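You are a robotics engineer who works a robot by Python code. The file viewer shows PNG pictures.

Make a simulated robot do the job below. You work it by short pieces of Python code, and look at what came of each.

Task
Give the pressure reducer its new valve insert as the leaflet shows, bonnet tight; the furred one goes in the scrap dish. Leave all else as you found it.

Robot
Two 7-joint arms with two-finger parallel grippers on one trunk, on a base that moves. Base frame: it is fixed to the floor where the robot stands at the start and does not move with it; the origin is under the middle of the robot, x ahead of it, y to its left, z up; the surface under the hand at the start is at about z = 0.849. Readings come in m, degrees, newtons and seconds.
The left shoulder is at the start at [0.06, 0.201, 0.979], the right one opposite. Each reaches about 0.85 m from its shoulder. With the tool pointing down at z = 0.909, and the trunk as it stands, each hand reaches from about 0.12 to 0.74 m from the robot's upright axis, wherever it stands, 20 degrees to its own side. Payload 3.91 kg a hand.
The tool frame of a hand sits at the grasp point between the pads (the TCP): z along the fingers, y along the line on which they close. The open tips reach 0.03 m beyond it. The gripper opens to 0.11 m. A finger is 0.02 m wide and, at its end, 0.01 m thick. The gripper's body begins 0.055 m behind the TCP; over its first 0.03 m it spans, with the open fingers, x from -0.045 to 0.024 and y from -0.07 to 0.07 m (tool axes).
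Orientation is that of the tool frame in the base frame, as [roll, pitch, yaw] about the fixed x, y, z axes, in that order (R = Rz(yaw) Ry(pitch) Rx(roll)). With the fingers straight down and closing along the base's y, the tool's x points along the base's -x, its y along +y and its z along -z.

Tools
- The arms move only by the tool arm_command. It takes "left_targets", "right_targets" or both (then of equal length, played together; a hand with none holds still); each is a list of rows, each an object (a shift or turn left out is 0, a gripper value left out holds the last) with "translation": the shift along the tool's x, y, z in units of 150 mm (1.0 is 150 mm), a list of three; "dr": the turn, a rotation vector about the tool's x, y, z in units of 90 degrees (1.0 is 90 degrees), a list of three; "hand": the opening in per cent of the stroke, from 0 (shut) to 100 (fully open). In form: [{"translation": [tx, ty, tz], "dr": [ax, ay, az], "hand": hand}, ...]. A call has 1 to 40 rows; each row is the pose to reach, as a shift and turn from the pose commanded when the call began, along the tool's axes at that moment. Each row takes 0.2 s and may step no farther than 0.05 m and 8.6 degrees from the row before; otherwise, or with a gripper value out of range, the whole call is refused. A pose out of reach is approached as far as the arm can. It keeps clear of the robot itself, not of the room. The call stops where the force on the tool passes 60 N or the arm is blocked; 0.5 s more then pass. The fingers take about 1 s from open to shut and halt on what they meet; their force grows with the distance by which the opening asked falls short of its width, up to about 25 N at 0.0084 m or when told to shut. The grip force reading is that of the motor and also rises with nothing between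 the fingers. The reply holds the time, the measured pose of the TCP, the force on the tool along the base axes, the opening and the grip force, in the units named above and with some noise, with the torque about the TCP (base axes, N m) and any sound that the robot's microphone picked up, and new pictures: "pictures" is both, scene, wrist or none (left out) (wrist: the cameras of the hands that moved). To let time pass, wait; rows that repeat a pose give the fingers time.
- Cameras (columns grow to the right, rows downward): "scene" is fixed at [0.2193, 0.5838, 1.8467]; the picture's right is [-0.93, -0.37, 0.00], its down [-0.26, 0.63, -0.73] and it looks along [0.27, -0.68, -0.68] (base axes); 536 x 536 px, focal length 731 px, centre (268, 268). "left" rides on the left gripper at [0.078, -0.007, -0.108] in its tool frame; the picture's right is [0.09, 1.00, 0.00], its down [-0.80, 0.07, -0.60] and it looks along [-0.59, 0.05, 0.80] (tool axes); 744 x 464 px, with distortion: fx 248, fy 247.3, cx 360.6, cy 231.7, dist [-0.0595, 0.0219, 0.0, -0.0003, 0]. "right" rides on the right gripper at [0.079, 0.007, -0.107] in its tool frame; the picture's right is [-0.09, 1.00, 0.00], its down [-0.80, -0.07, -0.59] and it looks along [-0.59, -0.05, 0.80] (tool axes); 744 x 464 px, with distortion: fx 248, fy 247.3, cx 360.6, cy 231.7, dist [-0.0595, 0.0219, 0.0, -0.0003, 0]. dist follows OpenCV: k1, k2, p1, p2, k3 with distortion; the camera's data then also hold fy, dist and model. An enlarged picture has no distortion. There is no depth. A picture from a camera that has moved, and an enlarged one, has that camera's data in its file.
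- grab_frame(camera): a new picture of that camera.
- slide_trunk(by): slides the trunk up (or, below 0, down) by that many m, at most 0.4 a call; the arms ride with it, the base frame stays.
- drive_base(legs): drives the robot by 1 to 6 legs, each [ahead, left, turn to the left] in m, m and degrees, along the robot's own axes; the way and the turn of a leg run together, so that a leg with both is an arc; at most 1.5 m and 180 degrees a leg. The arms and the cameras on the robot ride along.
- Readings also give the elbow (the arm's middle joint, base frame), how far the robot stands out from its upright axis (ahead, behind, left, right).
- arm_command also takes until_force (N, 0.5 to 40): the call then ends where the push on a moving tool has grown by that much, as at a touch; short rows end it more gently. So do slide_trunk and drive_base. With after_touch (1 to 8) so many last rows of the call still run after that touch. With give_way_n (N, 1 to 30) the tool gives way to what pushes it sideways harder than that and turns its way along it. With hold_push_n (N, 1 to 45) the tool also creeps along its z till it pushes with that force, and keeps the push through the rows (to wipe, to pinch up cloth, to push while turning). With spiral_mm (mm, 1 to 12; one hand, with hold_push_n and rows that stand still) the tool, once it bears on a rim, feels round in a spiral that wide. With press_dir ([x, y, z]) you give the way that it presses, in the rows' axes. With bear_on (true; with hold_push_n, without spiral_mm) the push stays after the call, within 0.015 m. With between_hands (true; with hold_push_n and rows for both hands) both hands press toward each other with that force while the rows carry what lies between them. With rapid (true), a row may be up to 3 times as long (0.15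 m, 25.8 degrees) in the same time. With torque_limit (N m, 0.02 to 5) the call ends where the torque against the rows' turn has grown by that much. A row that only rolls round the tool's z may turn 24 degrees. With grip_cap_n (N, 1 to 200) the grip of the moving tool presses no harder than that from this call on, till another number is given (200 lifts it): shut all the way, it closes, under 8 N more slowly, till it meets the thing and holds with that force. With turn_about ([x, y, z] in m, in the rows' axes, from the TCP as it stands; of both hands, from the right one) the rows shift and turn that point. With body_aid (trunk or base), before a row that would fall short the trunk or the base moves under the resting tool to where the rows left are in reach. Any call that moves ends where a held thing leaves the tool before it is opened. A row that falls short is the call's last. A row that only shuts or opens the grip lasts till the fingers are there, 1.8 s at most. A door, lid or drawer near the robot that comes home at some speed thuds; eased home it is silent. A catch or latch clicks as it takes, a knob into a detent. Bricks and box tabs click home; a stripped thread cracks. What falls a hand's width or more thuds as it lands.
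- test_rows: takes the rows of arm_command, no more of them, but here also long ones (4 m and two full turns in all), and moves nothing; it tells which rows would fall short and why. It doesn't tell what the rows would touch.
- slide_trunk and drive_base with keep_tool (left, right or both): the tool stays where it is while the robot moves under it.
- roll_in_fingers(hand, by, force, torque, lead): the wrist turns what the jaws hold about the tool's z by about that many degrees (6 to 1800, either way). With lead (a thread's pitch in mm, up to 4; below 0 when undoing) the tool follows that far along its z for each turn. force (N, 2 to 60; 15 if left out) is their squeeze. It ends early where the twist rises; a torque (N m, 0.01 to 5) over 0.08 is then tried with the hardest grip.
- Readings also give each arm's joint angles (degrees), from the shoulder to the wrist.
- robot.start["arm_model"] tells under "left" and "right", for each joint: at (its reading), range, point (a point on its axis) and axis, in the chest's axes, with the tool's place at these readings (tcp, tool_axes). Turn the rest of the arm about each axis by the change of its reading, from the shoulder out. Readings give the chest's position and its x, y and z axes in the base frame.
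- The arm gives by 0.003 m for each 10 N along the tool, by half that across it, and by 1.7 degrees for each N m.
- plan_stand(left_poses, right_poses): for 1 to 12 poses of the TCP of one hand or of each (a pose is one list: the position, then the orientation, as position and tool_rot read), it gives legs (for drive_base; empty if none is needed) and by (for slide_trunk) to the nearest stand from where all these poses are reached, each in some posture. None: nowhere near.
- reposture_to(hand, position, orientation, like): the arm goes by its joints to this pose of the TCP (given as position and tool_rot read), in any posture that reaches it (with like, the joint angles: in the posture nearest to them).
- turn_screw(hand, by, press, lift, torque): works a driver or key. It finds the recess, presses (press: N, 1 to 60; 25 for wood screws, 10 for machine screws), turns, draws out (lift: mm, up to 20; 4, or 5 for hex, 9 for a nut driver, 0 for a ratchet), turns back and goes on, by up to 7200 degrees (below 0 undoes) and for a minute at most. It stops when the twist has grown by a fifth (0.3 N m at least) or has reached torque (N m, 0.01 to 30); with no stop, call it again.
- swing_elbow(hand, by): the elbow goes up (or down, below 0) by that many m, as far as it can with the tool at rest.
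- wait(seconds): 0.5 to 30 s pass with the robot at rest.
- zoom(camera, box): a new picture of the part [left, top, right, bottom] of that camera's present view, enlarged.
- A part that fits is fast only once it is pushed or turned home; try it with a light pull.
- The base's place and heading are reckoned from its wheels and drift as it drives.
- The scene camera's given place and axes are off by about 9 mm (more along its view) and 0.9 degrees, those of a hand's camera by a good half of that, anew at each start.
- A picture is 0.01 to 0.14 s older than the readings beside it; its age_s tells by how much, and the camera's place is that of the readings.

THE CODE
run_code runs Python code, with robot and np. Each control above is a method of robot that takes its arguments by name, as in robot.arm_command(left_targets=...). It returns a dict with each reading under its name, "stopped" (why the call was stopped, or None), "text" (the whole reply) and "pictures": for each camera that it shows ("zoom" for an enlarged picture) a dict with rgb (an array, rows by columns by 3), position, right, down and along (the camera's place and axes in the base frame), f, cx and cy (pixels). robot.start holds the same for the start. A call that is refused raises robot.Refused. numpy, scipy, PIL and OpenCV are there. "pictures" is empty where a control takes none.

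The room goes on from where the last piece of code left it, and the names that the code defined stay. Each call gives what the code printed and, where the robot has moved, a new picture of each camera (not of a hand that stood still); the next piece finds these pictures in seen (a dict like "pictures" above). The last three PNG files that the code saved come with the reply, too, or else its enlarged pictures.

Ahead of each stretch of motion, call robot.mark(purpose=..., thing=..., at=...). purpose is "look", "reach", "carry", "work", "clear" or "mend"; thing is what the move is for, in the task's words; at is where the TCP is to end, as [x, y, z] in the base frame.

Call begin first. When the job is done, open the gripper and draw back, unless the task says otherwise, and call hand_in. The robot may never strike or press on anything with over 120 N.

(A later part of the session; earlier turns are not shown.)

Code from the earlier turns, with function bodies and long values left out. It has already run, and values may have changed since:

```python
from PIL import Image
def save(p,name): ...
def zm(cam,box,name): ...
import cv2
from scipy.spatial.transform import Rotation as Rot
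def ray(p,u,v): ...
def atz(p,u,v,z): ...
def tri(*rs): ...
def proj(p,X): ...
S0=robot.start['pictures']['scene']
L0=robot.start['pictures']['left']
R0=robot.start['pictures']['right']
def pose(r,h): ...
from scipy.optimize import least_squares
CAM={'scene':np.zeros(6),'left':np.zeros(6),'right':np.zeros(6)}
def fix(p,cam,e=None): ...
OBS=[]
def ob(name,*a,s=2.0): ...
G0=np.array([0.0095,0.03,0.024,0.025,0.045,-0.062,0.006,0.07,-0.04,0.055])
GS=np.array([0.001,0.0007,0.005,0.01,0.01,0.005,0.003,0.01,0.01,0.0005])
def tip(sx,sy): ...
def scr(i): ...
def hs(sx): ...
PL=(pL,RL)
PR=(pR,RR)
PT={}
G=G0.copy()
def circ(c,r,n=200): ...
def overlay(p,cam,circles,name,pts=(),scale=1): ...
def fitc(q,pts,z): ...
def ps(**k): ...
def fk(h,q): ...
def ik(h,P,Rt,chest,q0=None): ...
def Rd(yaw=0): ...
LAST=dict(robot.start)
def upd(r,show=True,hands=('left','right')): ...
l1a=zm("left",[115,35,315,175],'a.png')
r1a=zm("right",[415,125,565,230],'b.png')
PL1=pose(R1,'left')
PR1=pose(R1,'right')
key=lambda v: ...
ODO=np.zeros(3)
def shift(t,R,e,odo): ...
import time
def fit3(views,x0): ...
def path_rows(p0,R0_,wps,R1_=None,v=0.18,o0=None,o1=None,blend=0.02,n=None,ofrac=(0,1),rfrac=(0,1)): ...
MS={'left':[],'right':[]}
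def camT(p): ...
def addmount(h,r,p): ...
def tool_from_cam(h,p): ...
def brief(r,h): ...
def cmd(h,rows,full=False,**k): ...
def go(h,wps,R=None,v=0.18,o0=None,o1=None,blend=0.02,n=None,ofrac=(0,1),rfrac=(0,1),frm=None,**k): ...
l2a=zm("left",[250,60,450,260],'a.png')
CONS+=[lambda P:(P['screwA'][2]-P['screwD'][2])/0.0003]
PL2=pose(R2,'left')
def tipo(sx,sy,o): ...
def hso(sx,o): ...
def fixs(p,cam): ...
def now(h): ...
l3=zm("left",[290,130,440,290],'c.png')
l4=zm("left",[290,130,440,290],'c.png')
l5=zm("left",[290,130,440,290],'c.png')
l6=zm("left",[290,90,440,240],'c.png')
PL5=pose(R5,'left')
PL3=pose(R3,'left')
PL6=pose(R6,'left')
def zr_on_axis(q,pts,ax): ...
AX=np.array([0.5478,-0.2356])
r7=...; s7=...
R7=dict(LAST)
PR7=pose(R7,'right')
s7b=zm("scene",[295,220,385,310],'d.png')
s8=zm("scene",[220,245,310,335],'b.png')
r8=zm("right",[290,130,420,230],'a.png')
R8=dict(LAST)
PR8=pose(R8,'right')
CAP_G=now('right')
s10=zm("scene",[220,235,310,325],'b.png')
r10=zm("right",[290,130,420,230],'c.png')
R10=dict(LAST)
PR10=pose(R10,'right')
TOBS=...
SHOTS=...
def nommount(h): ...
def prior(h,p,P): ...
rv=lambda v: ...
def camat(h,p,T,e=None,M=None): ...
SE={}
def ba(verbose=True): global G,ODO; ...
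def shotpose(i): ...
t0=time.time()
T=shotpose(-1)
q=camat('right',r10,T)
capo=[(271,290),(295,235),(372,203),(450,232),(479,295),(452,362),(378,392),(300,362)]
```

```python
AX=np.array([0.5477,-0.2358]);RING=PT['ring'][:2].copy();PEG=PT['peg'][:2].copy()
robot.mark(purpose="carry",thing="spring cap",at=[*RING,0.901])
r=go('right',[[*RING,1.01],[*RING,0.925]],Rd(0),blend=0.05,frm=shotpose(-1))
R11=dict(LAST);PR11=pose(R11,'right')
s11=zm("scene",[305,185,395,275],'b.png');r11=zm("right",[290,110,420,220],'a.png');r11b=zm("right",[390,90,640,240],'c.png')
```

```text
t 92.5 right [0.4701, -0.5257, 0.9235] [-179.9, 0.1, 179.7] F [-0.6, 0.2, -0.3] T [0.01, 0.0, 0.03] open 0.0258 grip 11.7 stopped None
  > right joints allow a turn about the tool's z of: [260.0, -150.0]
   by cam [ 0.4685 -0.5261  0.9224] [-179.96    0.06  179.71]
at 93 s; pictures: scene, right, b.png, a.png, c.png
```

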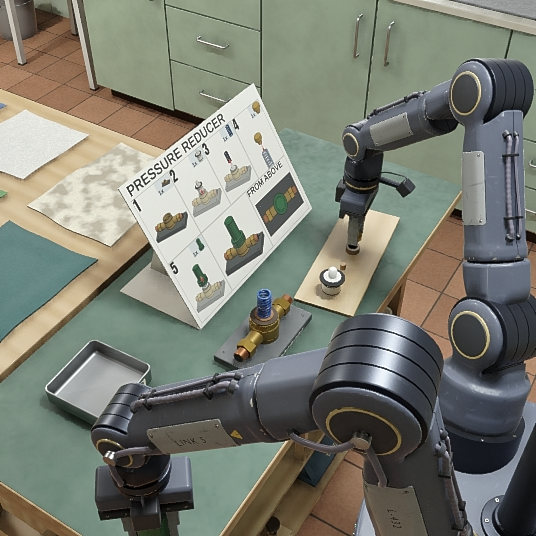

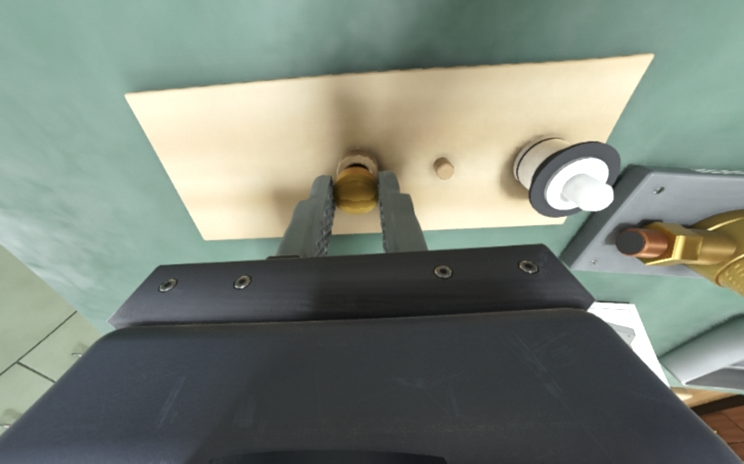

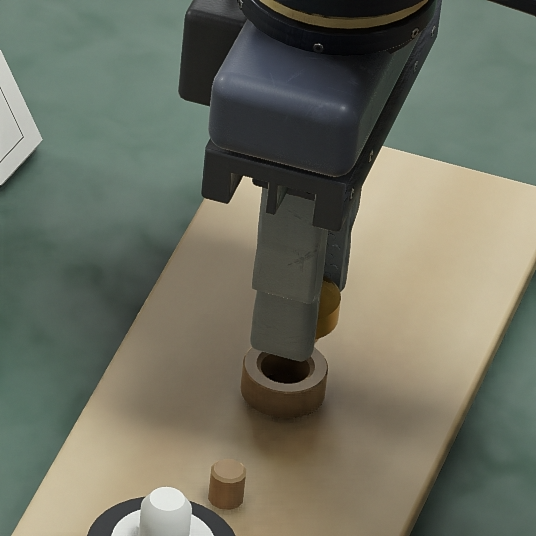

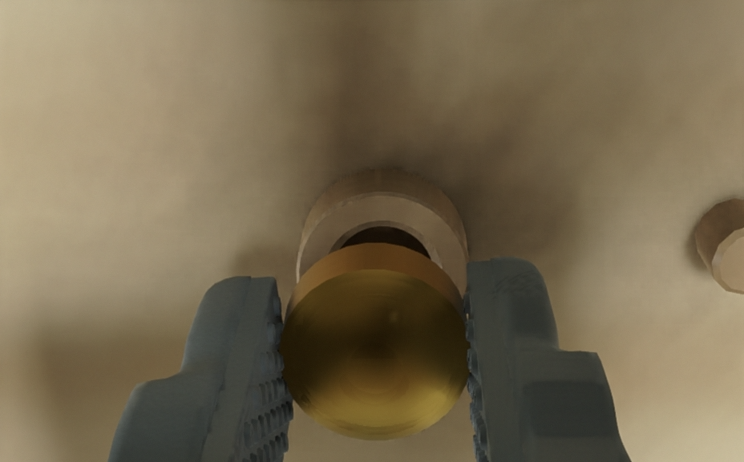

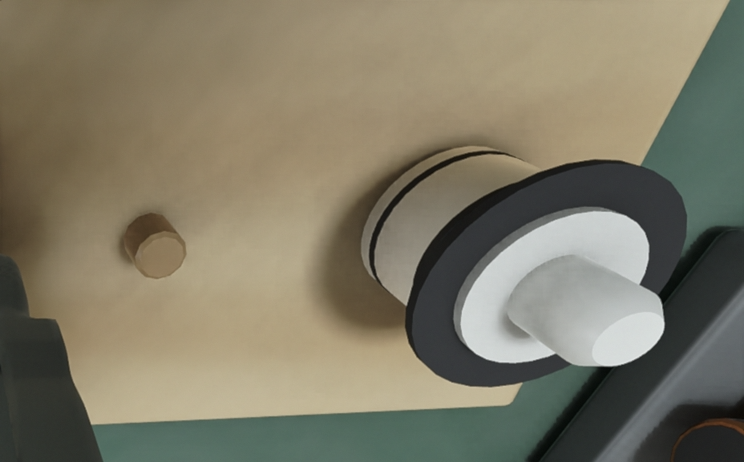

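```python
SHOTS.append(('right',r11,PR11))
ob('peg',('right',r11b,160,256));ob('instop',('right',r11b,628,339));ob('bc2',('right',r11b,511,405),s=3)
TOBS+=[('scene',s11,352,194,PR11,scr(3),3),('scene',s11,372,156,PR11,scr(2),3)]
ba();T=shotpose(-1);print(T[0],Rot.from_matrix(T[1]).as_euler('xyz',degrees=True))
def overlay(p,q,circles,name,pts=(),scale=1,n=72):
    im=np.ascontiguousarray(np.asarray(p['rgb']).astype(np.uint8)).copy()
    for c,r in circles:
        for u,v in proj(q,circ(c,r,n)):
            if abs(u)<5000 and abs(v)<5000: cv2.circle(im,(int(round(u*16)),int(round(v*16))),10,(255,0,0),-1,cv2.LINE_AA,4)
    for X in pts:
        u,v=proj(q,X)[0]; cv2.drawMarker(im,(int(round(u)),int(round(v))),(255,255,0),cv2.MARKER_CROSS,9,1)
    Image.fromarray(im).save(name)
overlay(r11,camat('right',r11,T),[(PT['ring'],0.0147),(PT['ring'],0.0098)],'a.png')
overlay(s11,fix(s11,'scene'),[(PT['ring'],0.0147),(PT['ring'],0.0098),(T[0]-[0,0,0.031],0.0134),(T[0]-[0,0,0.022],0.0134)],'b.png',n=36)
```

```text
scene [ 2.4917 -4.1646 -4.9486] [ 0.0721  0.258  -0.3666]
left [-4.4914 -5.649  -2.1228] [-0.0003  0.1271  0.3142]
right [2.5519 7.3505 6.4356] [-0.3323  0.175  -0.5252]
g [ 0.0097  0.03    0.0233  0.0254  0.0461 -0.0641  0.0056  0.0724 -0.0495
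  0.056 ] odo [-0.0005 -0.0004  0.0007]
ring [ 0.4703 -0.5249  0.87  ]
peg [ 0.472  -0.4651  0.871 ]
instop [ 0.4735 -0.3948  0.918 ]
bc2 [ 0.5342 -0.3514  0.857 ]
axis [ 0.5479 -0.2358  0.8696]
left [ 0.4442 -0.0367  1.021 ] [-0.1  0.2 -0. ] [-0.06 -0.02 -0.01]
right [ 0.3257 -0.4266  1.0651] [ 0.1 -0.2  0. ] [ 0.  0. -0.]
left [ 0.5558 -0.0518  1.1007] [-0.3 -0.1  0.3] [ 0.03  0.03 -0.02]
right [ 0.4375 -0.4424  1.1444] [ 0.5  0.1 -0.2] [-0.04 -0.02 -0.01]
left [ 0.5459 -0.2362  1.0371] [ 0.5 -0.3 -0.1] [-0.   -0.03  0.02]
left [ 0.5489 -0.2355  0.9633] [ 0.2  0.2 -0.6] [-0.03  0.01  0.  ]
left [ 0.5475 -0.2368  0.9682] [-0.   0.6 -0.3] [ 0.03  0.   -0.  ]
left [ 0.5469 -0.2362  0.9771] [-0.4 -1.   0.2] [ 0.01 -0.03  0.01]
left [ 0.548  -0.2363  1.0778] [0.3 0.1 0. ] [ 0.01 -0.02  0.  ]
right [ 0.5463 -0.2364  1.0309] [0.1 0.  0.4] [ 0.02  0.02 -0.01]
right [ 0.5481 -0.2347  1.0011] [-0.3 -0.2  0. ] [-0.01  0.04 -0.  ]
right [ 0.5476 -0.235   1.0353] [ 0.   0.1 -0. ] [ 0.   -0.02  0.01]
right [ 0.4685 -0.5256  0.923 ] [-0.6  0.3  0.2] [ 0.01 -0.01  0.01]
big res: [('left', 'insdisc', [2.4, 5.1]), ('scene', 'ring', [0.7, 2.7])]
[ 0.4685 -0.5256  0.923 ] [-179.9409    0.093   179.7129]
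at 93 s; pictures: a.png, b.png
```

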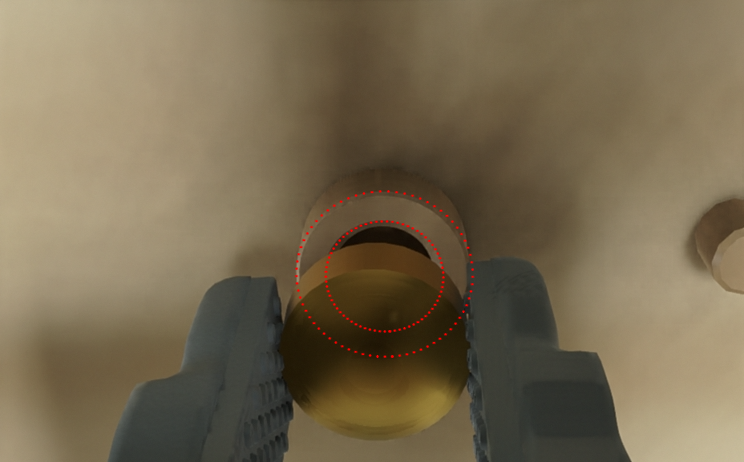

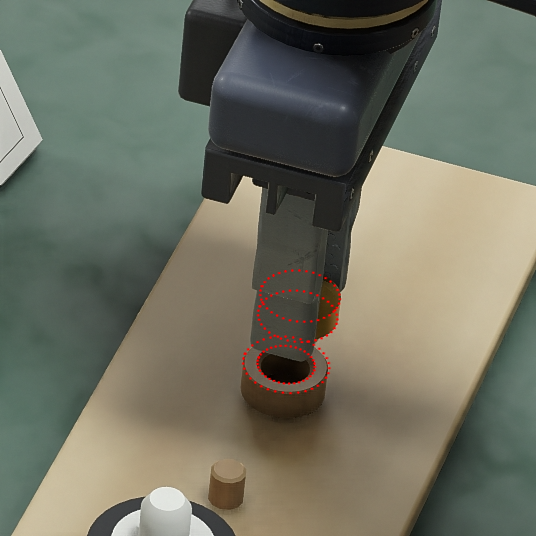

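```python
RING=np.array([0.4705,-0.5251]);PEG=PT['peg'][:2].copy()
r=go('right',[[*RING,0.918],[*RING,0.9003]],Rd(0),v=0.025,blend=0.002,frm=T,until_force=4)
s12=zm("scene",[305,185,395,275],'b.png');r12=zm("right",[290,110,420,220],'a.png')
```

```text
t 94.4 right [0.47, -0.5245, 0.9014] [-179.9, 0.1, 179.7] F [-0.5, -0.9, -0.4] T [0.03, -0.01, 0.01] open 0.0258 grip 12.1 stopped None
  > right joints allow a turn about the tool's z of: [260.0, -160.0]
   by cam [ 0.4694 -0.5231  0.9018] [-179.98    0.1   179.8 ]
at 94 s; pictures: scene, right, b.png, a.png
```

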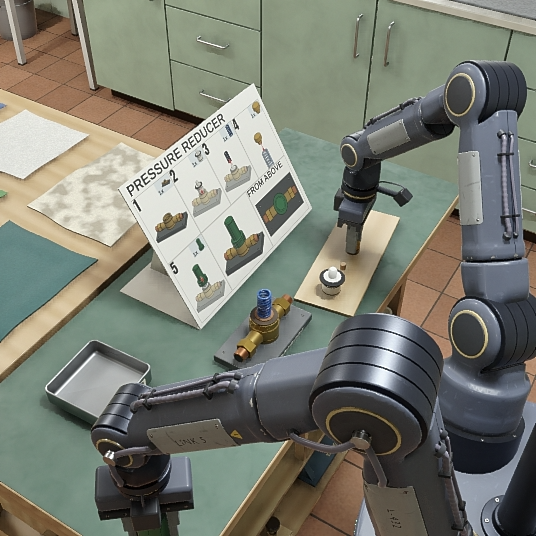

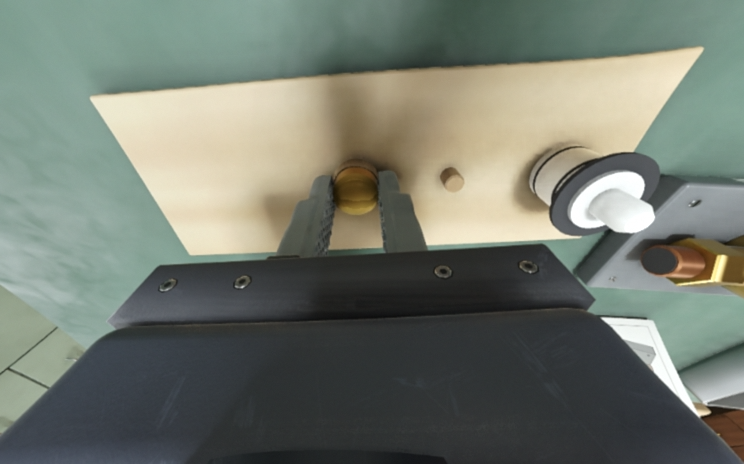

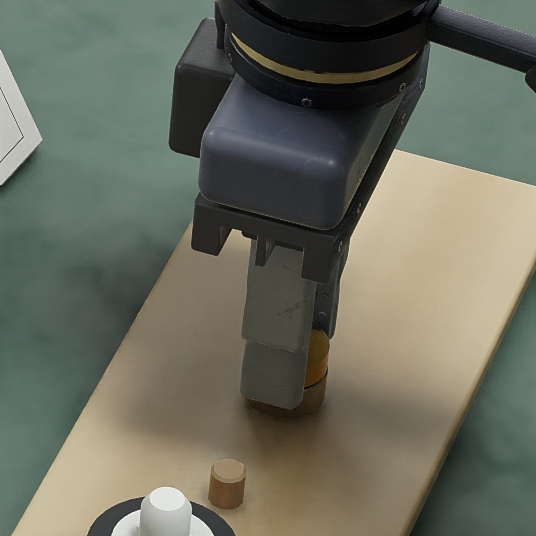

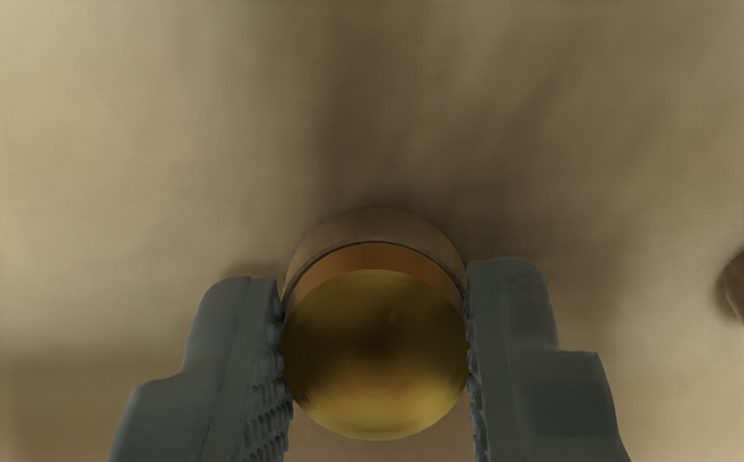

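```python
CAP_R=now('right')
robot.mark(purpose="clear",thing="spring cap",at=[*RING,0.95])
r=cmd('right',[{"hand":0.040/0.11*100}])
r12b=zm("right",[290,110,420,220],'c.png')
robot.mark(purpose="reach",thing="spring",at=[*AX,0.972])
r=go('right',[[*CAP_R[0][:2],1.0],[AX[0]-0.02,AX[1]-0.07,1.035],[*AX,1.035],[*AX,1.01]],Rd(0),blend=0.04,v=0.2)
R13=dict(LAST);PR13=pose(R13,'right')
s13=zm("scene",[220,245,310,335],'b.png');r13=zm("right",[250,70,470,230],'a.png')
```

```text
t 95.2 right [0.47, -0.5246, 0.9013] [179.9, 0.0, -179.8] F [0.0, 0.3, -0.5] T [-0.04, 0.0, 0.0] open 0.0407 grip 0.2 stopped None
  > right joints allow a turn about the tool's z of: [260.0, -160.0]
   by cam [ 0.4693 -0.5243  0.9015] [ 179.93   -0.06 -179.76]
t 98.7 right [0.5499, -0.2342, 1.0111] [179.8, -0.2, 179.6] F [0.7, -0.9, -0.4] T [0.01, 0.02, 0.03] open 0.0407 grip 0.0 stopped None
  > right joints allow a turn about the tool's z of: [160.0, -220.0]
   by cam [ 0.5498 -0.2348  1.0101] [179.81  -0.27 179.67]
at 99 s; pictures: scene, right, c.png, b.png, a.png
```

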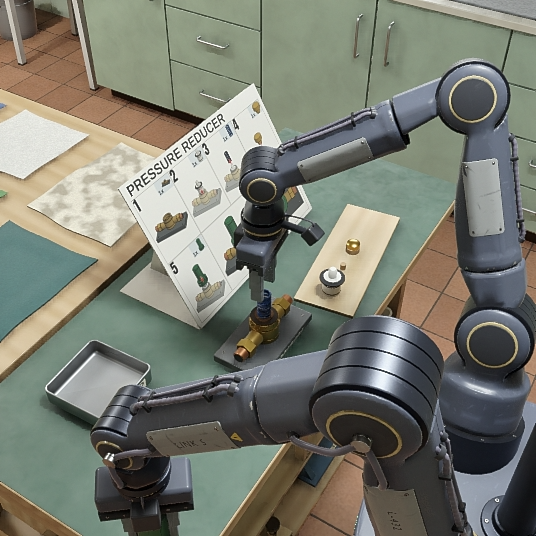

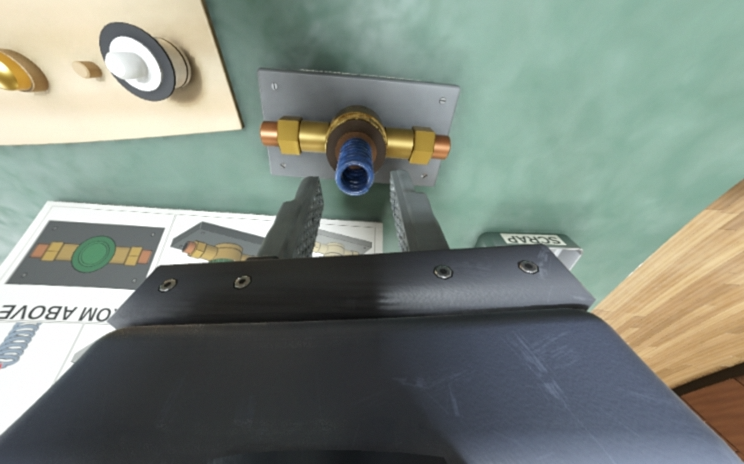

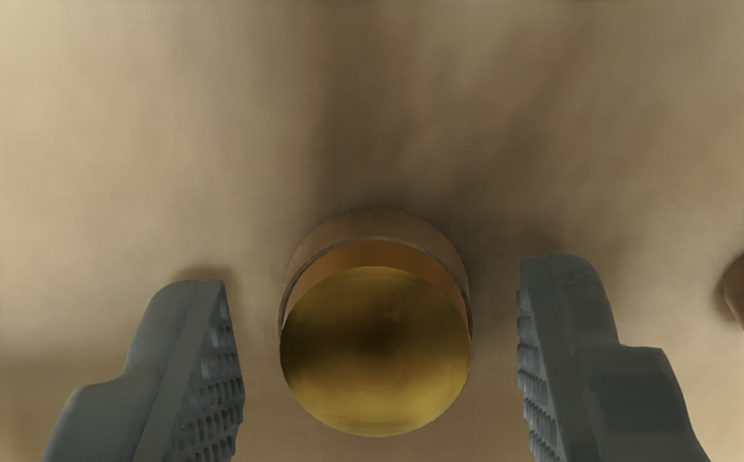

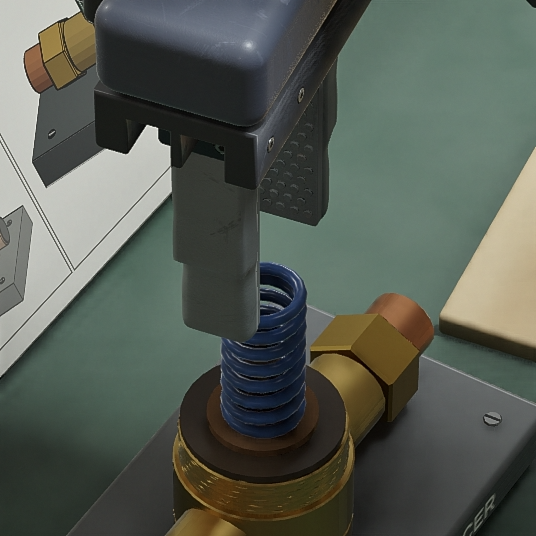

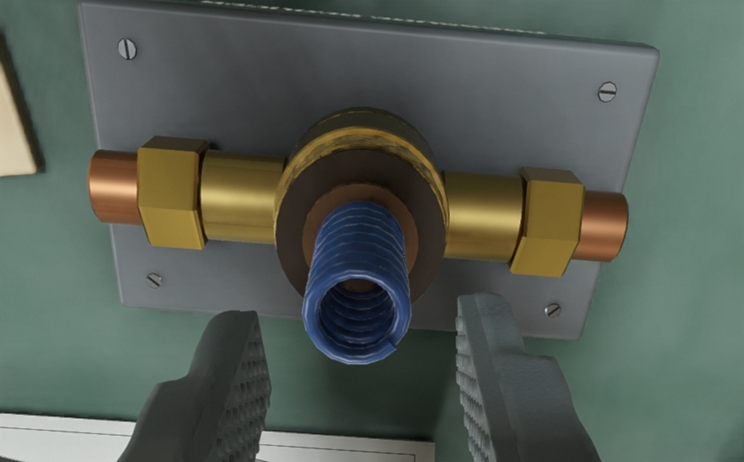

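```python
def locate(h,p,obs,sobs=(),r=None):
    t0_,R0_=prior(h,p,pose(LAST if r is None else r,h));M=nommount(h)
    def f(x):
        T=(t0_+x[:3],rv(x[3:])@R0_);o=list(x/np.array([.0005]*3+[.0012]*3))
        for pic,n,u,v in obs: o+=list((proj(camat(h,pic,T,M=M),PT[n])[0]-[u,v])/1.3)
        for pic,fn,u,v in sobs: o+=list((proj(fix(pic,'scene'),T[0]+T[1]@fn(G))[0]-[u,v])/1.3)
        return np.array(o)
    s=least_squares(f,np.zeros(6),x_scale=.001,loss='soft_l1',f_scale=2);T=(t0_+s.x[:3],rv(s.x[3:])@R0_)
    print('fix',T[0],np.round(Rot.from_matrix(T[1]).as_euler('xyz',degrees=True),2),'corr',np.round(s.x[:3]*1e3,1),'max px',round(np.abs(s.fun[6:]).max()*1.3,1));return T
def half(T,yaw=0,k=0.5): return T[1]@rv(k*Rot.from_matrix(T[1].T@Rd(yaw)).as_rotvec())
T=locate('right',r13,[(r13,'screwA',127,49),(r13,'screwC',607,92),(r13,'screwD',155,280),(r13,'screwB',553,311)],[(s13,scr(3),270,144),(s13,scr(2),301,95),(s13,tipo(1,-1,.0407),318,226)])
AX=np.mean([PT['screw'+c] for c in 'ABCD'],0)[:2]
print(AX,fitc(camat('right',r13,T),[(303,315),(315,345),(355,365),(395,350),(411,315),(395,283),(357,269),(318,283)],0.9685))
r=go('right',[[*AX,0.998],[*AX,0.973]],half(T),v=0.07,frm=T,o0=0.0407,o1=0.036,blend=0.005)
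s14=zm("scene",[220,245,310,335],'b.png');r14=zm("right",[230,80,480,260],'a.png')
```

```text
fix [ 0.5501 -0.2353  1.0105] [179.84  -0.23 179.64] corr [ 0.3 -0.7  0.1] max px 1.7
[ 0.5479 -0.2358] (array([ 0.549 , -0.2359,  0.0121]), np.float64(0.00034264768440697355))
t 100.0 right [0.5483, -0.2351, 0.9723] [-179.9, 0.3, 179.7] F [-1.2, 0.8, -0.8] T [-0.02, 0.0, 0.01] open 0.0378 grip 0.1 stopped None
  > right joints allow a turn about the tool's z of: [230.0, -220.0]
   by cam [ 0.547  -0.2361  0.9736] [-179.91    0.31  179.71]
at 100 s; pictures: scene, right, b.png, a.png
```

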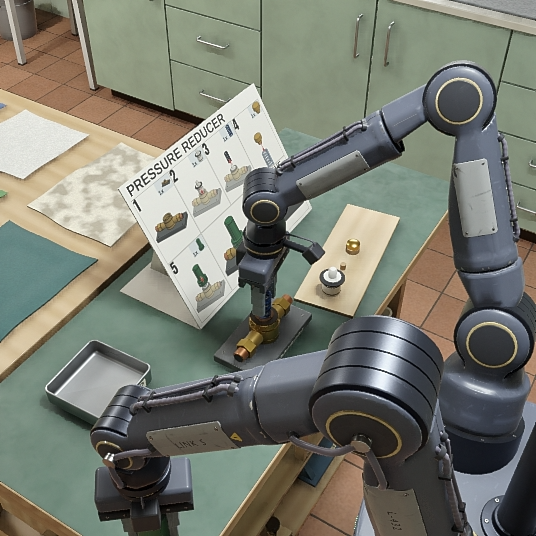

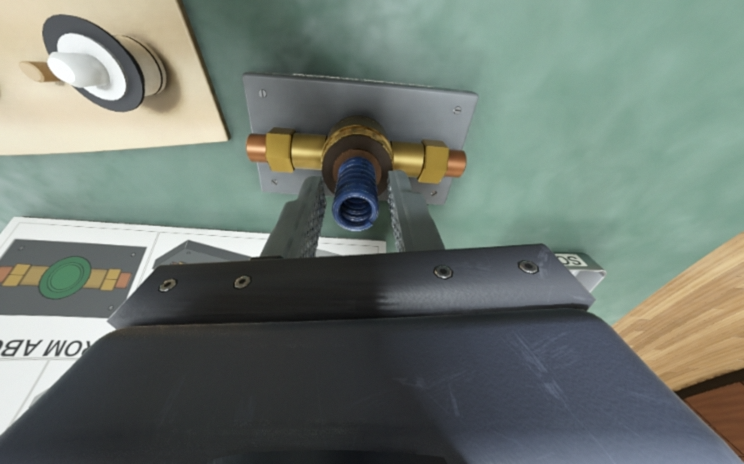

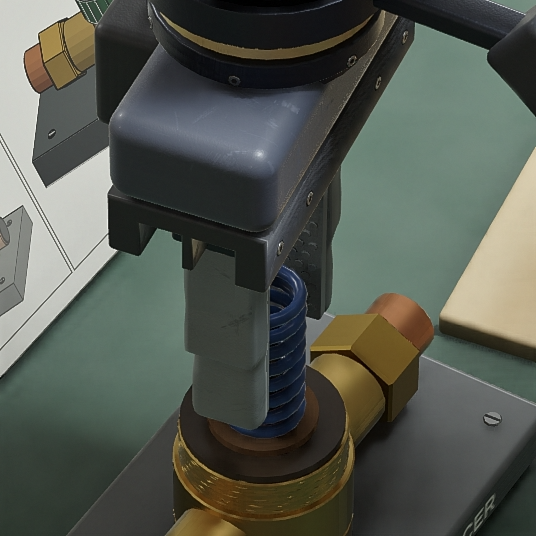

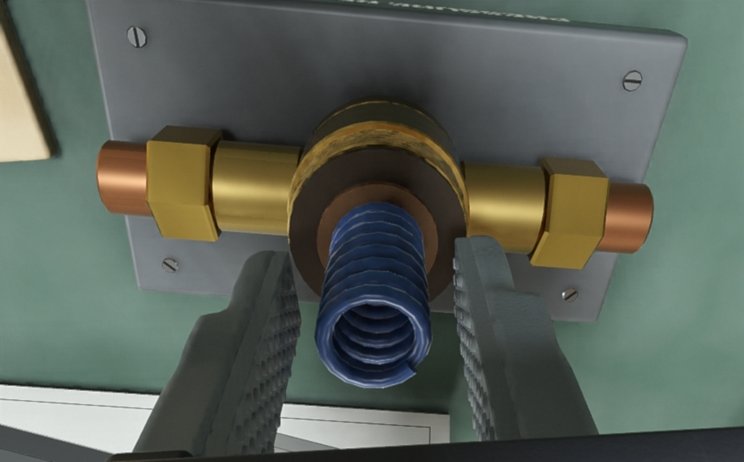

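```python
T=locate('right',r14,[(r14,'screwA',137,37),(r14,'screwC',632,81),(r14,'screwD',171,265),(r14,'screwB',570,295)],[(s14,scr(3),280,247),(s14,scr(2),310,198),(s14,tipo(1,-1,.0378),322,319)])
SPR_G=T
r=cmd('right',[{"hand":0}],grip_cap_n=12)
r15=zm("right",[290,130,420,240],'a.png')
robot.mark(purpose="carry",thing="spring",at=[*PEG,0.909])
r=go('right',[[*T[0][:2],1.02]],None,v=0.07,frm=T)
s16=zm("scene",[220,245,310,335],'b.png');r16=zm("right",[290,130,420,240],'c.png');r16b=robot.zoom(camera="right",box=[250,70,470,230])['pictures']['zoom'];R16=dict(LAST)
```

```text
fix [ 0.5479 -0.2362  0.9734] [-179.91    0.28  179.7 ] corr [ 0.5 -0.4  0.3] max px 1.6
t 101.8 right [0.5482, -0.2348, 0.9725] [-180.0, -0.1, 179.7] F [-0.2, -0.3, -0.2] T [0.0, 0.01, -0.01] open 0.0248 grip 12.6 stopped None
  > right joints allow a turn about the tool's z of: [230.0, -220.0]
   by cam [ 0.5481 -0.2358  0.9725] [-179.97   -0.03  179.76]
t 103.3 right [0.548, -0.2364, 1.0201] [-180.0, -0.1, 179.7] F [0.3, 0.6, 0.0] T [-0.02, -0.01, -0.02] open 0.0248 grip 11.6 stopped None
  > right joints allow a turn about the tool's z of: [160.0, -220.0]
   by cam [ 0.5475 -0.2363  1.0198] [179.96   0.03 179.77]
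at 103 s; pictures: scene, right, a.png, b.png, c.png
```

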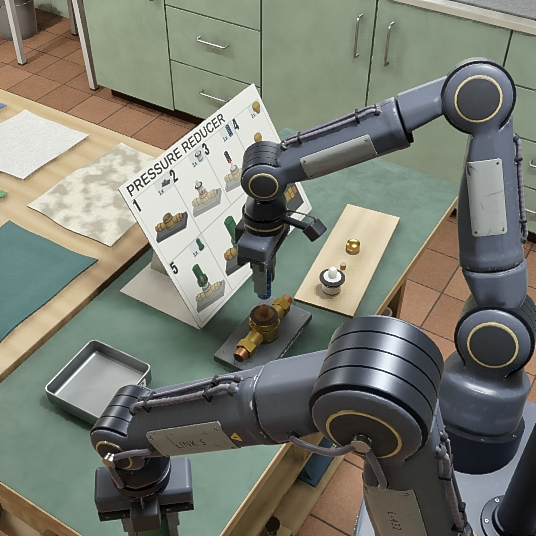

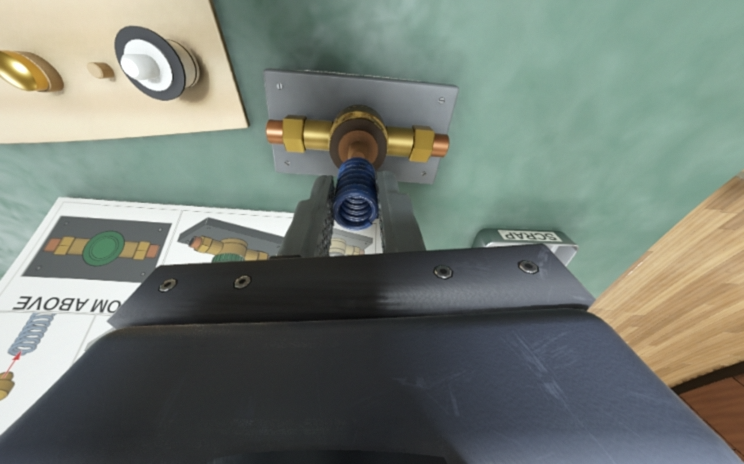

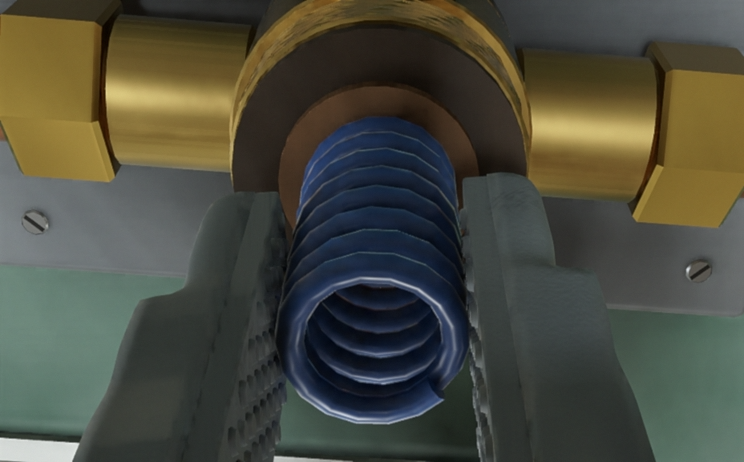

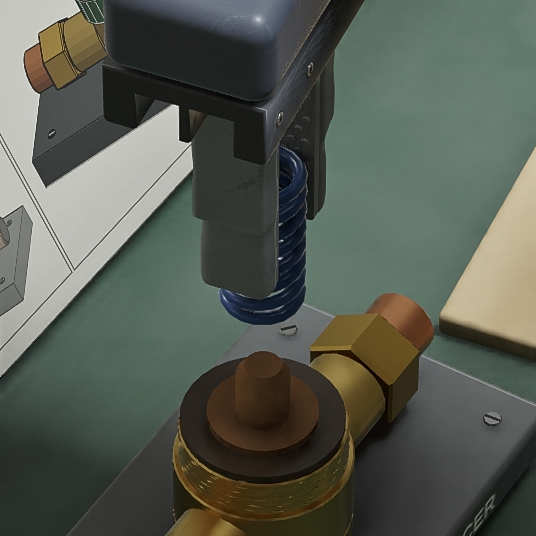

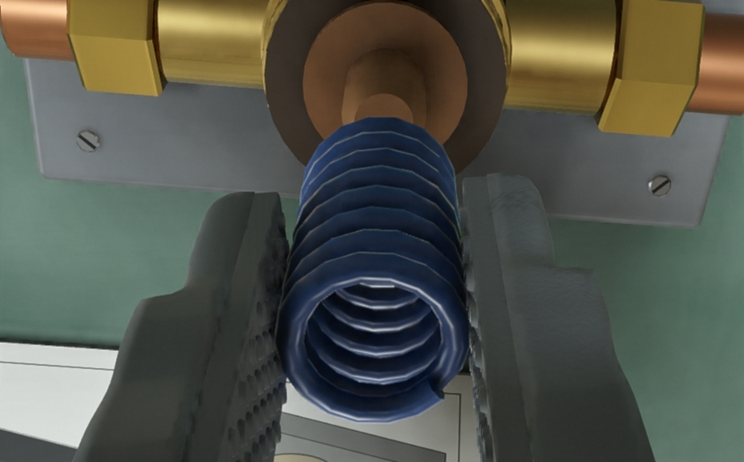

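```python
T=locate('right',r16,[(r16,'screwD',88,141),(r16,'screwB',659,186)],[(s16,scr(3),280,119),(s16,scr(2),310,69),(s16,tipo(1,-1,.0248),313,220)])
ob('screwD',('scene',s16,289,330))
overlay(s16,fix(s16,'scene'),[([*AX,0.918],0.0245),([*AX,0.9207],0.0167),([*AX,0.9207],0.008),([*AX,0.9425],0.0055),(T[0]-[0,0,0.0505],0.0124)],'c.png',n=36)
r=go('right',[[*PEG,1.015],[*PEG,0.931]],None,blend=0.035,frm=T)
R17=dict(LAST)
s17=zm("scene",[298,205,388,295],'b.png');r17=zm("right",[230,90,570,250],'a.png')
```

```text
fix [ 0.5483 -0.2363  1.0199] [179.99  -0.   179.74] corr [ 0.6  0.1 -0. ] max px 1.5
t 106.5 right [0.4723, -0.4658, 0.9294] [-180.0, -0.1, 179.7] F [0.1, 0.6, 0.0] T [-0.04, -0.01, -0.01] open 0.0248 grip 12.3 stopped None
  > right joints allow a turn about the tool's z of: [260.0, -160.0]
   by cam [ 0.4715 -0.466   0.9317] [179.98  -0.04 179.66]
at 106 s; pictures: scene, right, c.png, b.png, a.png
```

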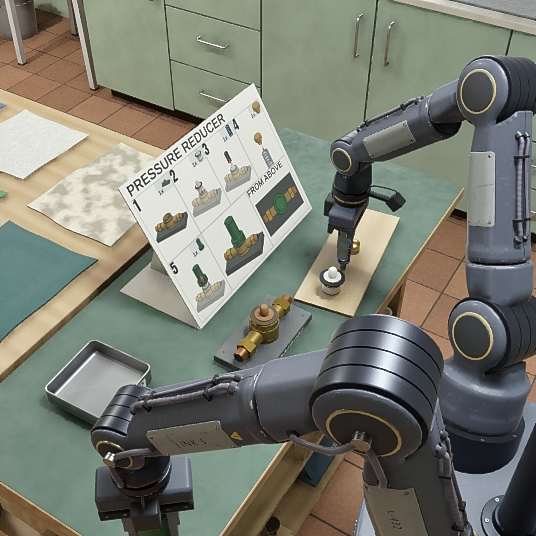

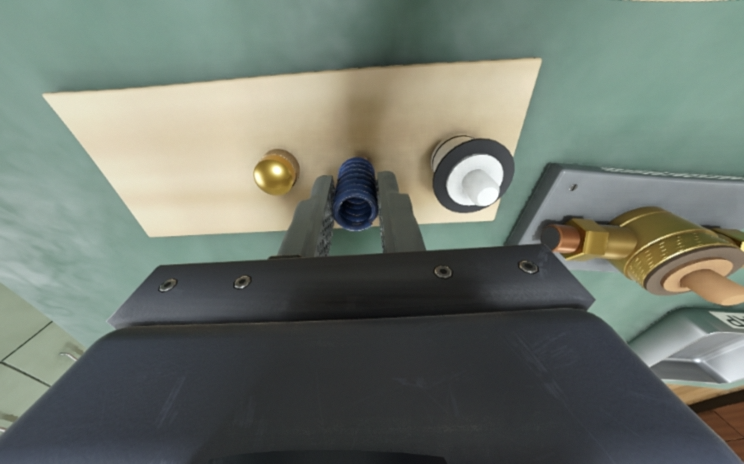

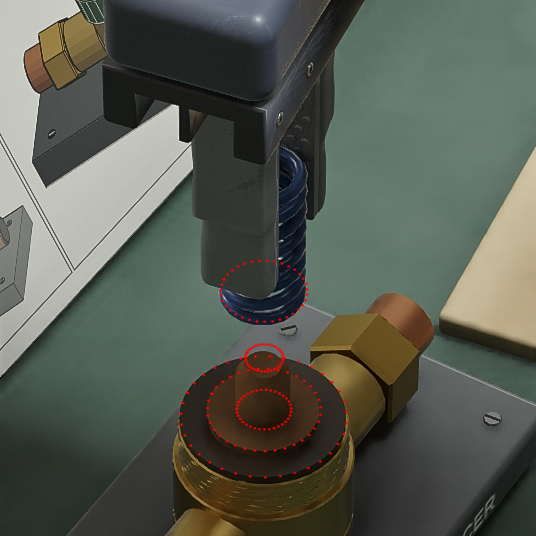

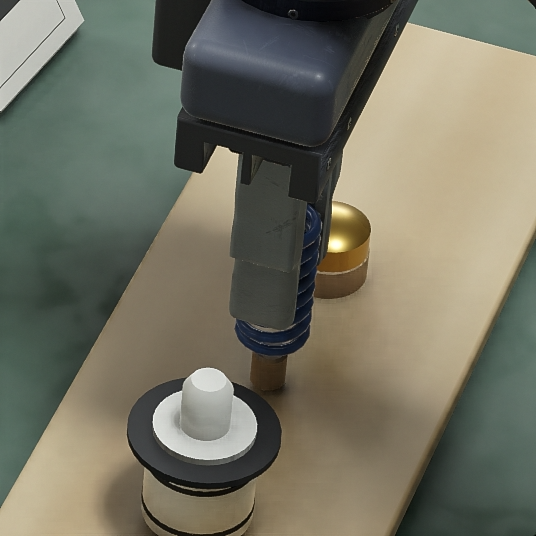

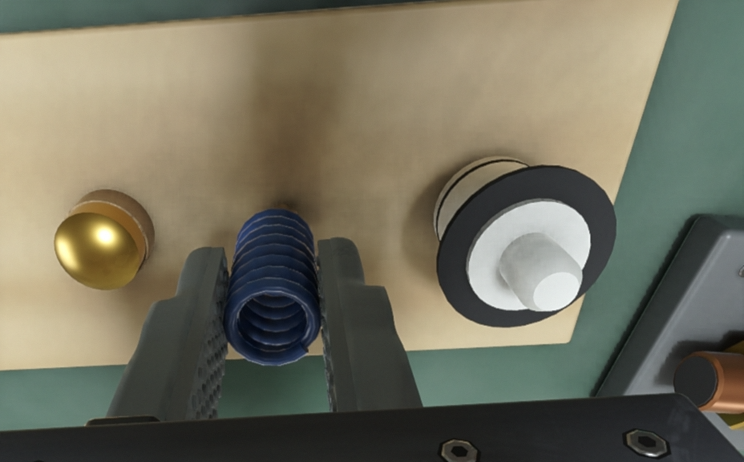

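```python
T=locate('right',r17,[(r17,'instop',556,292),(r17,'bc2',571,343)],[(s17,scr(3),328,163),(s17,scr(2),350,123)])
r=go('right',[[*PEG,0.926],[*PEG,0.9075]],None,v=0.025,blend=0.002,frm=T,until_force=4)
s18=zm("scene",[298,205,388,295],'b.png');r18=zm("right",[230,90,570,250],'a.png')
```

```text
fix [ 0.4719 -0.4674  0.9304] [-179.98   -0.08  179.67] corr [ 0.2 -1.5 -0.5] max px 1.8
t 108.5 right [0.4716, -0.4625, 0.9111] [-180.0, -0.1, 179.7] F [0.5, 0.5, -0.7] T [0.04, -0.02, 0.0] open 0.0248 grip 12.5 stopped stopped in row 8 (right hand): the force on the tool changed by as much as was asked; the commanded pose now lies on the row's line, as far along as the tool got
  > right joints allow a turn about the tool's z of: [260.0, -170.0]
  > stopped in row 8 (right hand): the force on the tool changed by as much as was asked; the commanded pose now lies on the row's line, as far along as the tool got
   by cam [ 0.4723 -0.4626  0.9118] [-179.96    0.05  179.78]
at 109 s; pictures: scene, right, b.png, a.png
```

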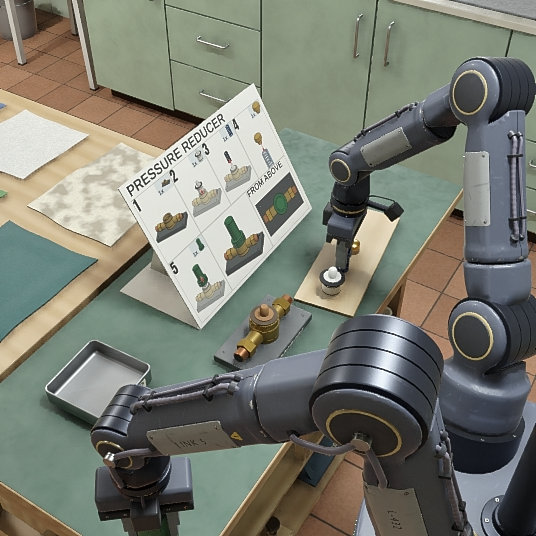

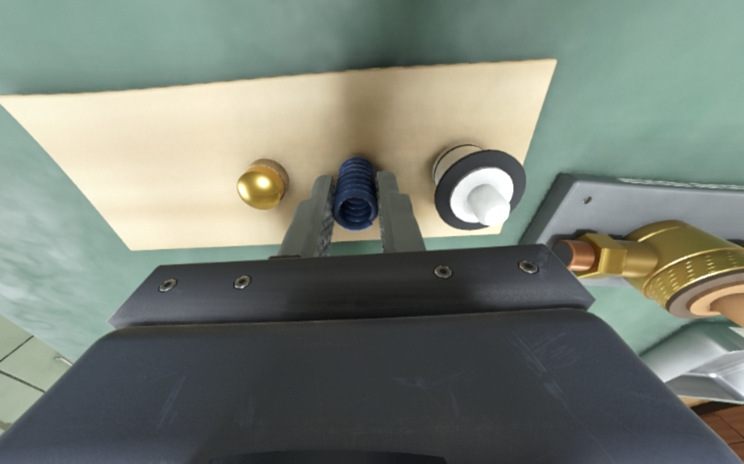

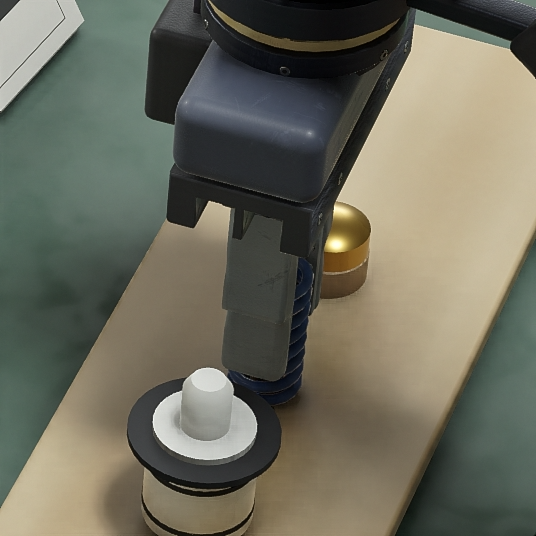

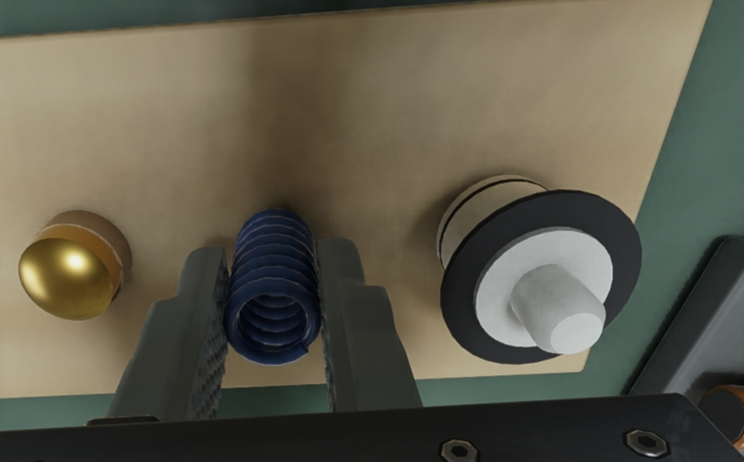

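```python
R18=dict(LAST)
T=locate('right',r18,[(r18,'instop',577,334),(r18,'bc2',583,371)],[(s18,scr(3),319,217),(s18,scr(2),342,177)])
overlay(s18,fix(s18,'scene'),[([*PEG,0.857],0.006),([*PEG,0.8585],0.0124),(T[0]-[0,0,0.0505],0.0124)],'c.png',n=36)
z=zm("right",[300,120,420,240],'a.png')
overlay(z,camat('right',z,T),[([*PEG,0.8585],0.0124),([*PEG,0.9055],0.0124)],'a.png',n=48)
```

```text
fix [ 0.4721 -0.4642  0.9111] [-179.97   -0.03  179.73] corr [-0.  -1.7 -0.5] max px 1.5
at 109 s; pictures: c.png, a.png
```

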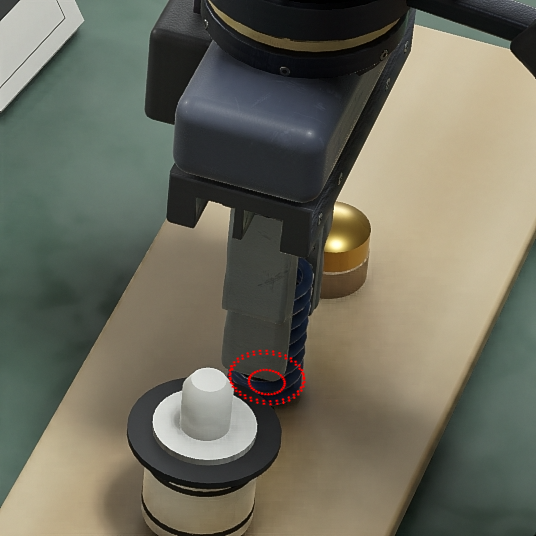

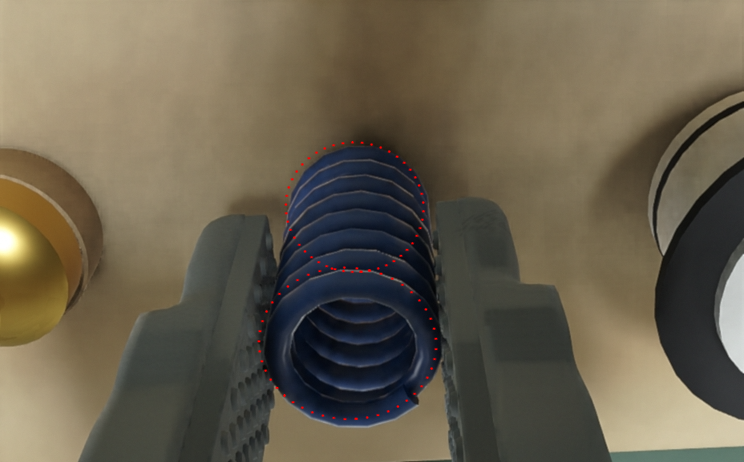

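```python
SPR_R=T
robot.mark(purpose="clear",thing="spring",at=[*PEG,0.98])
r=cmd('right',[{"hand":0.036/0.11*100}])
r19=zm("right",[300,120,420,240],'c.png')
robot.mark(purpose="reach",thing="furred valve insert",at=[*AX,0.9525])
r=go('right',[[*T[0][:2],1.0],[*AX,1.01],[*AX,0.982]],None,blend=0.04,v=0.18,frm=T)
R20=dict(LAST)
s20=zm("scene",[220,255,310,345],'b.png');r20=zm("right",[230,80,480,260],'a.png')
```

```text
t 109.3 right [0.472, -0.463, 0.9112] [-180.0, -0.2, 179.7] F [0.5, 0.4, 0.9] T [0.01, 0.02, 0.01] open 0.0365 grip 0.1 stopped None
  > right joints allow a turn about the tool's z of: [260.0, -170.0]
   by cam [ 0.4726 -0.4627  0.9112] [179.96   0.01 179.75]
t 112.7 right [0.5485, -0.2332, 0.9825] [-180.0, -0.2, 179.7] F [0.0, 0.0, -0.1] T [0.01, -0.01, -0.03] open 0.0365 grip 0.0 stopped None
  > right joints allow a turn about the tool's z of: [230.0, -220.0]
   by cam [ 0.5473 -0.2342  0.9821] [-179.98   -0.14  179.69]
at 113 s; pictures: scene, right, c.png, b.png, a.png
```

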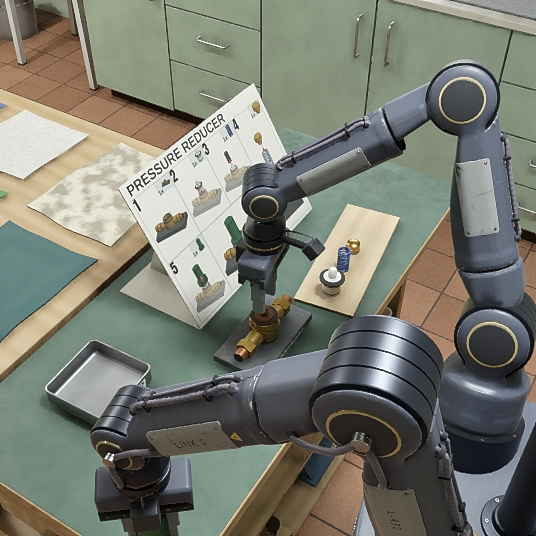

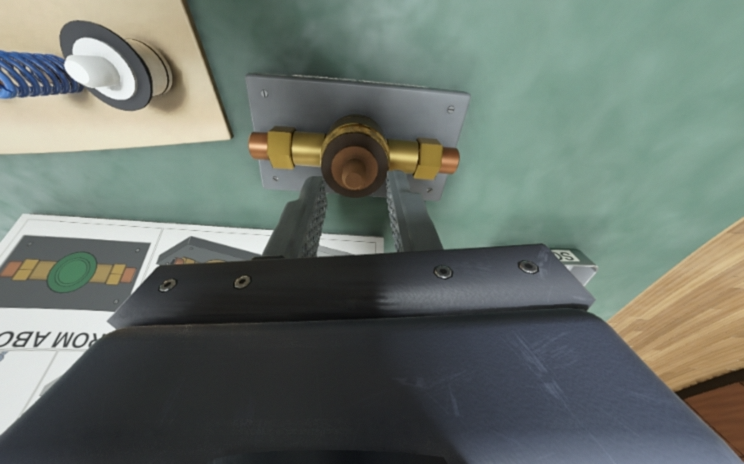

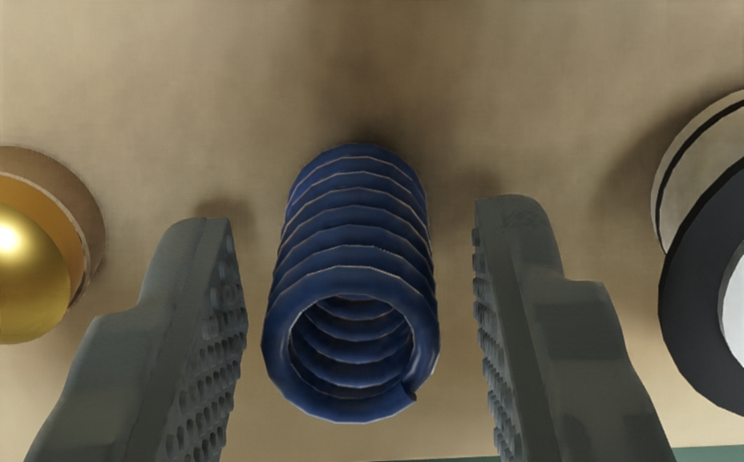

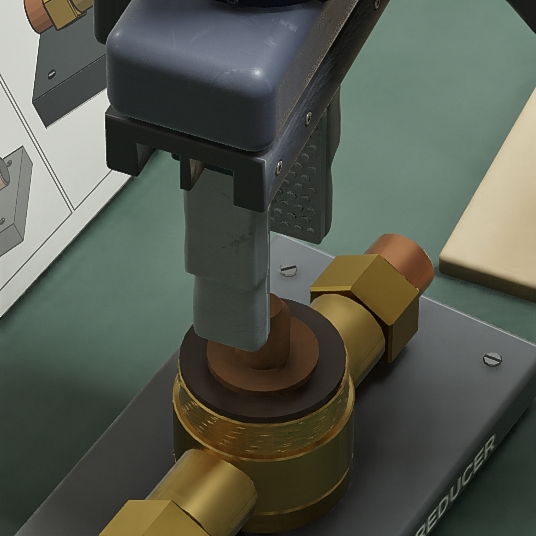

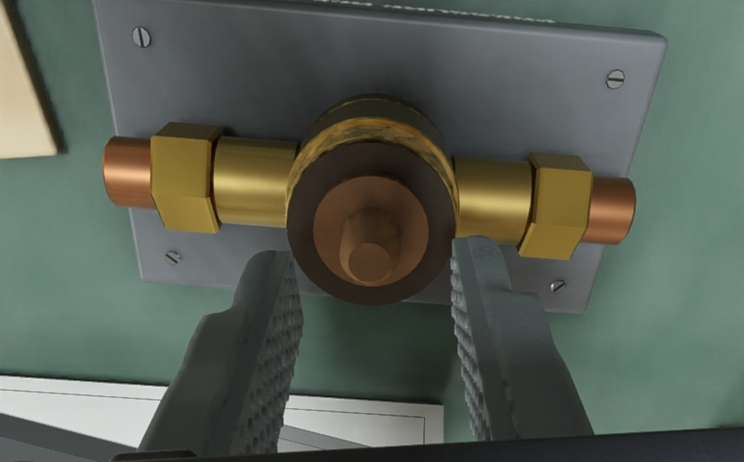

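```python
T=locate('right',r20,[(r20,'screwA',142,37),(r20,'screwC',615,79),(r20,'screwD',173,257),(r20,'screwB',558,286)],[(s20,scr(3),279,167),(s20,scr(2),309,118),(s20,tipo(1,-1,.0365),320,244)])
q=camat('right',r20,T)
print('plate',fitc(q,[(314,231),(330,192),(372,176),(413,192),(429,232),(411,273),(370,287),(329,271)],0.9207))
for z in (0.939,0.94,0.941): print(atz(q,370,262,z))
r=go('right',[[*AX,0.972],[*AX,0.9525]],None,v=0.06,frm=T,o0=0.0365,o1=0.028,blend=0.005)
r21=zm("right",[230,80,480,260],'c.png')
r=cmd('right',[{"hand":0}],grip_cap_n=200)
s22=zm("scene",[220,255,310,345],'b.png');r22=zm("right",[230,80,480,260],'a.png')
```

```text
fix [ 0.5475 -0.2342  0.9827] [179.99  -0.11 179.71] corr [-0.2 -0.3  0.4] max px 1.2
plate (array([ 0.5482, -0.2359,  0.0167]), np.float64(0.0003797618799905346))
[ 0.5482 -0.2358  0.939 ]
[ 0.5477 -0.2357  0.94  ]
[ 0.5472 -0.2357  0.941 ]
t 114.3 right [0.5482, -0.2348, 0.9515] [179.8, 0.0, 179.8] F [1.1, 0.2, 0.1] T [-0.03, -0.03, -0.01] open 0.0273 grip 0.0 stopped None
  > right joints allow a turn about the tool's z of: [230.0, -220.0]
   by cam [ 0.5477 -0.2345  0.9518] [179.8   -0.05 179.9 ]
t 115.0 right [0.5478, -0.2347, 0.9516] [-180.0, 0.0, 179.9] F [0.0, -0.6, 0.5] T [0.02, -0.02, -0.03] open 0.0146 grip 25.2 stopped None
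  > right joints allow a turn about the tool's z of: [230.0, -220.0]
   by cam [ 0.548  -0.2365  0.951 ] [179.94  -0.06 179.97]
at 115 s; pictures: scene, right, c.png, b.png, a.png
```

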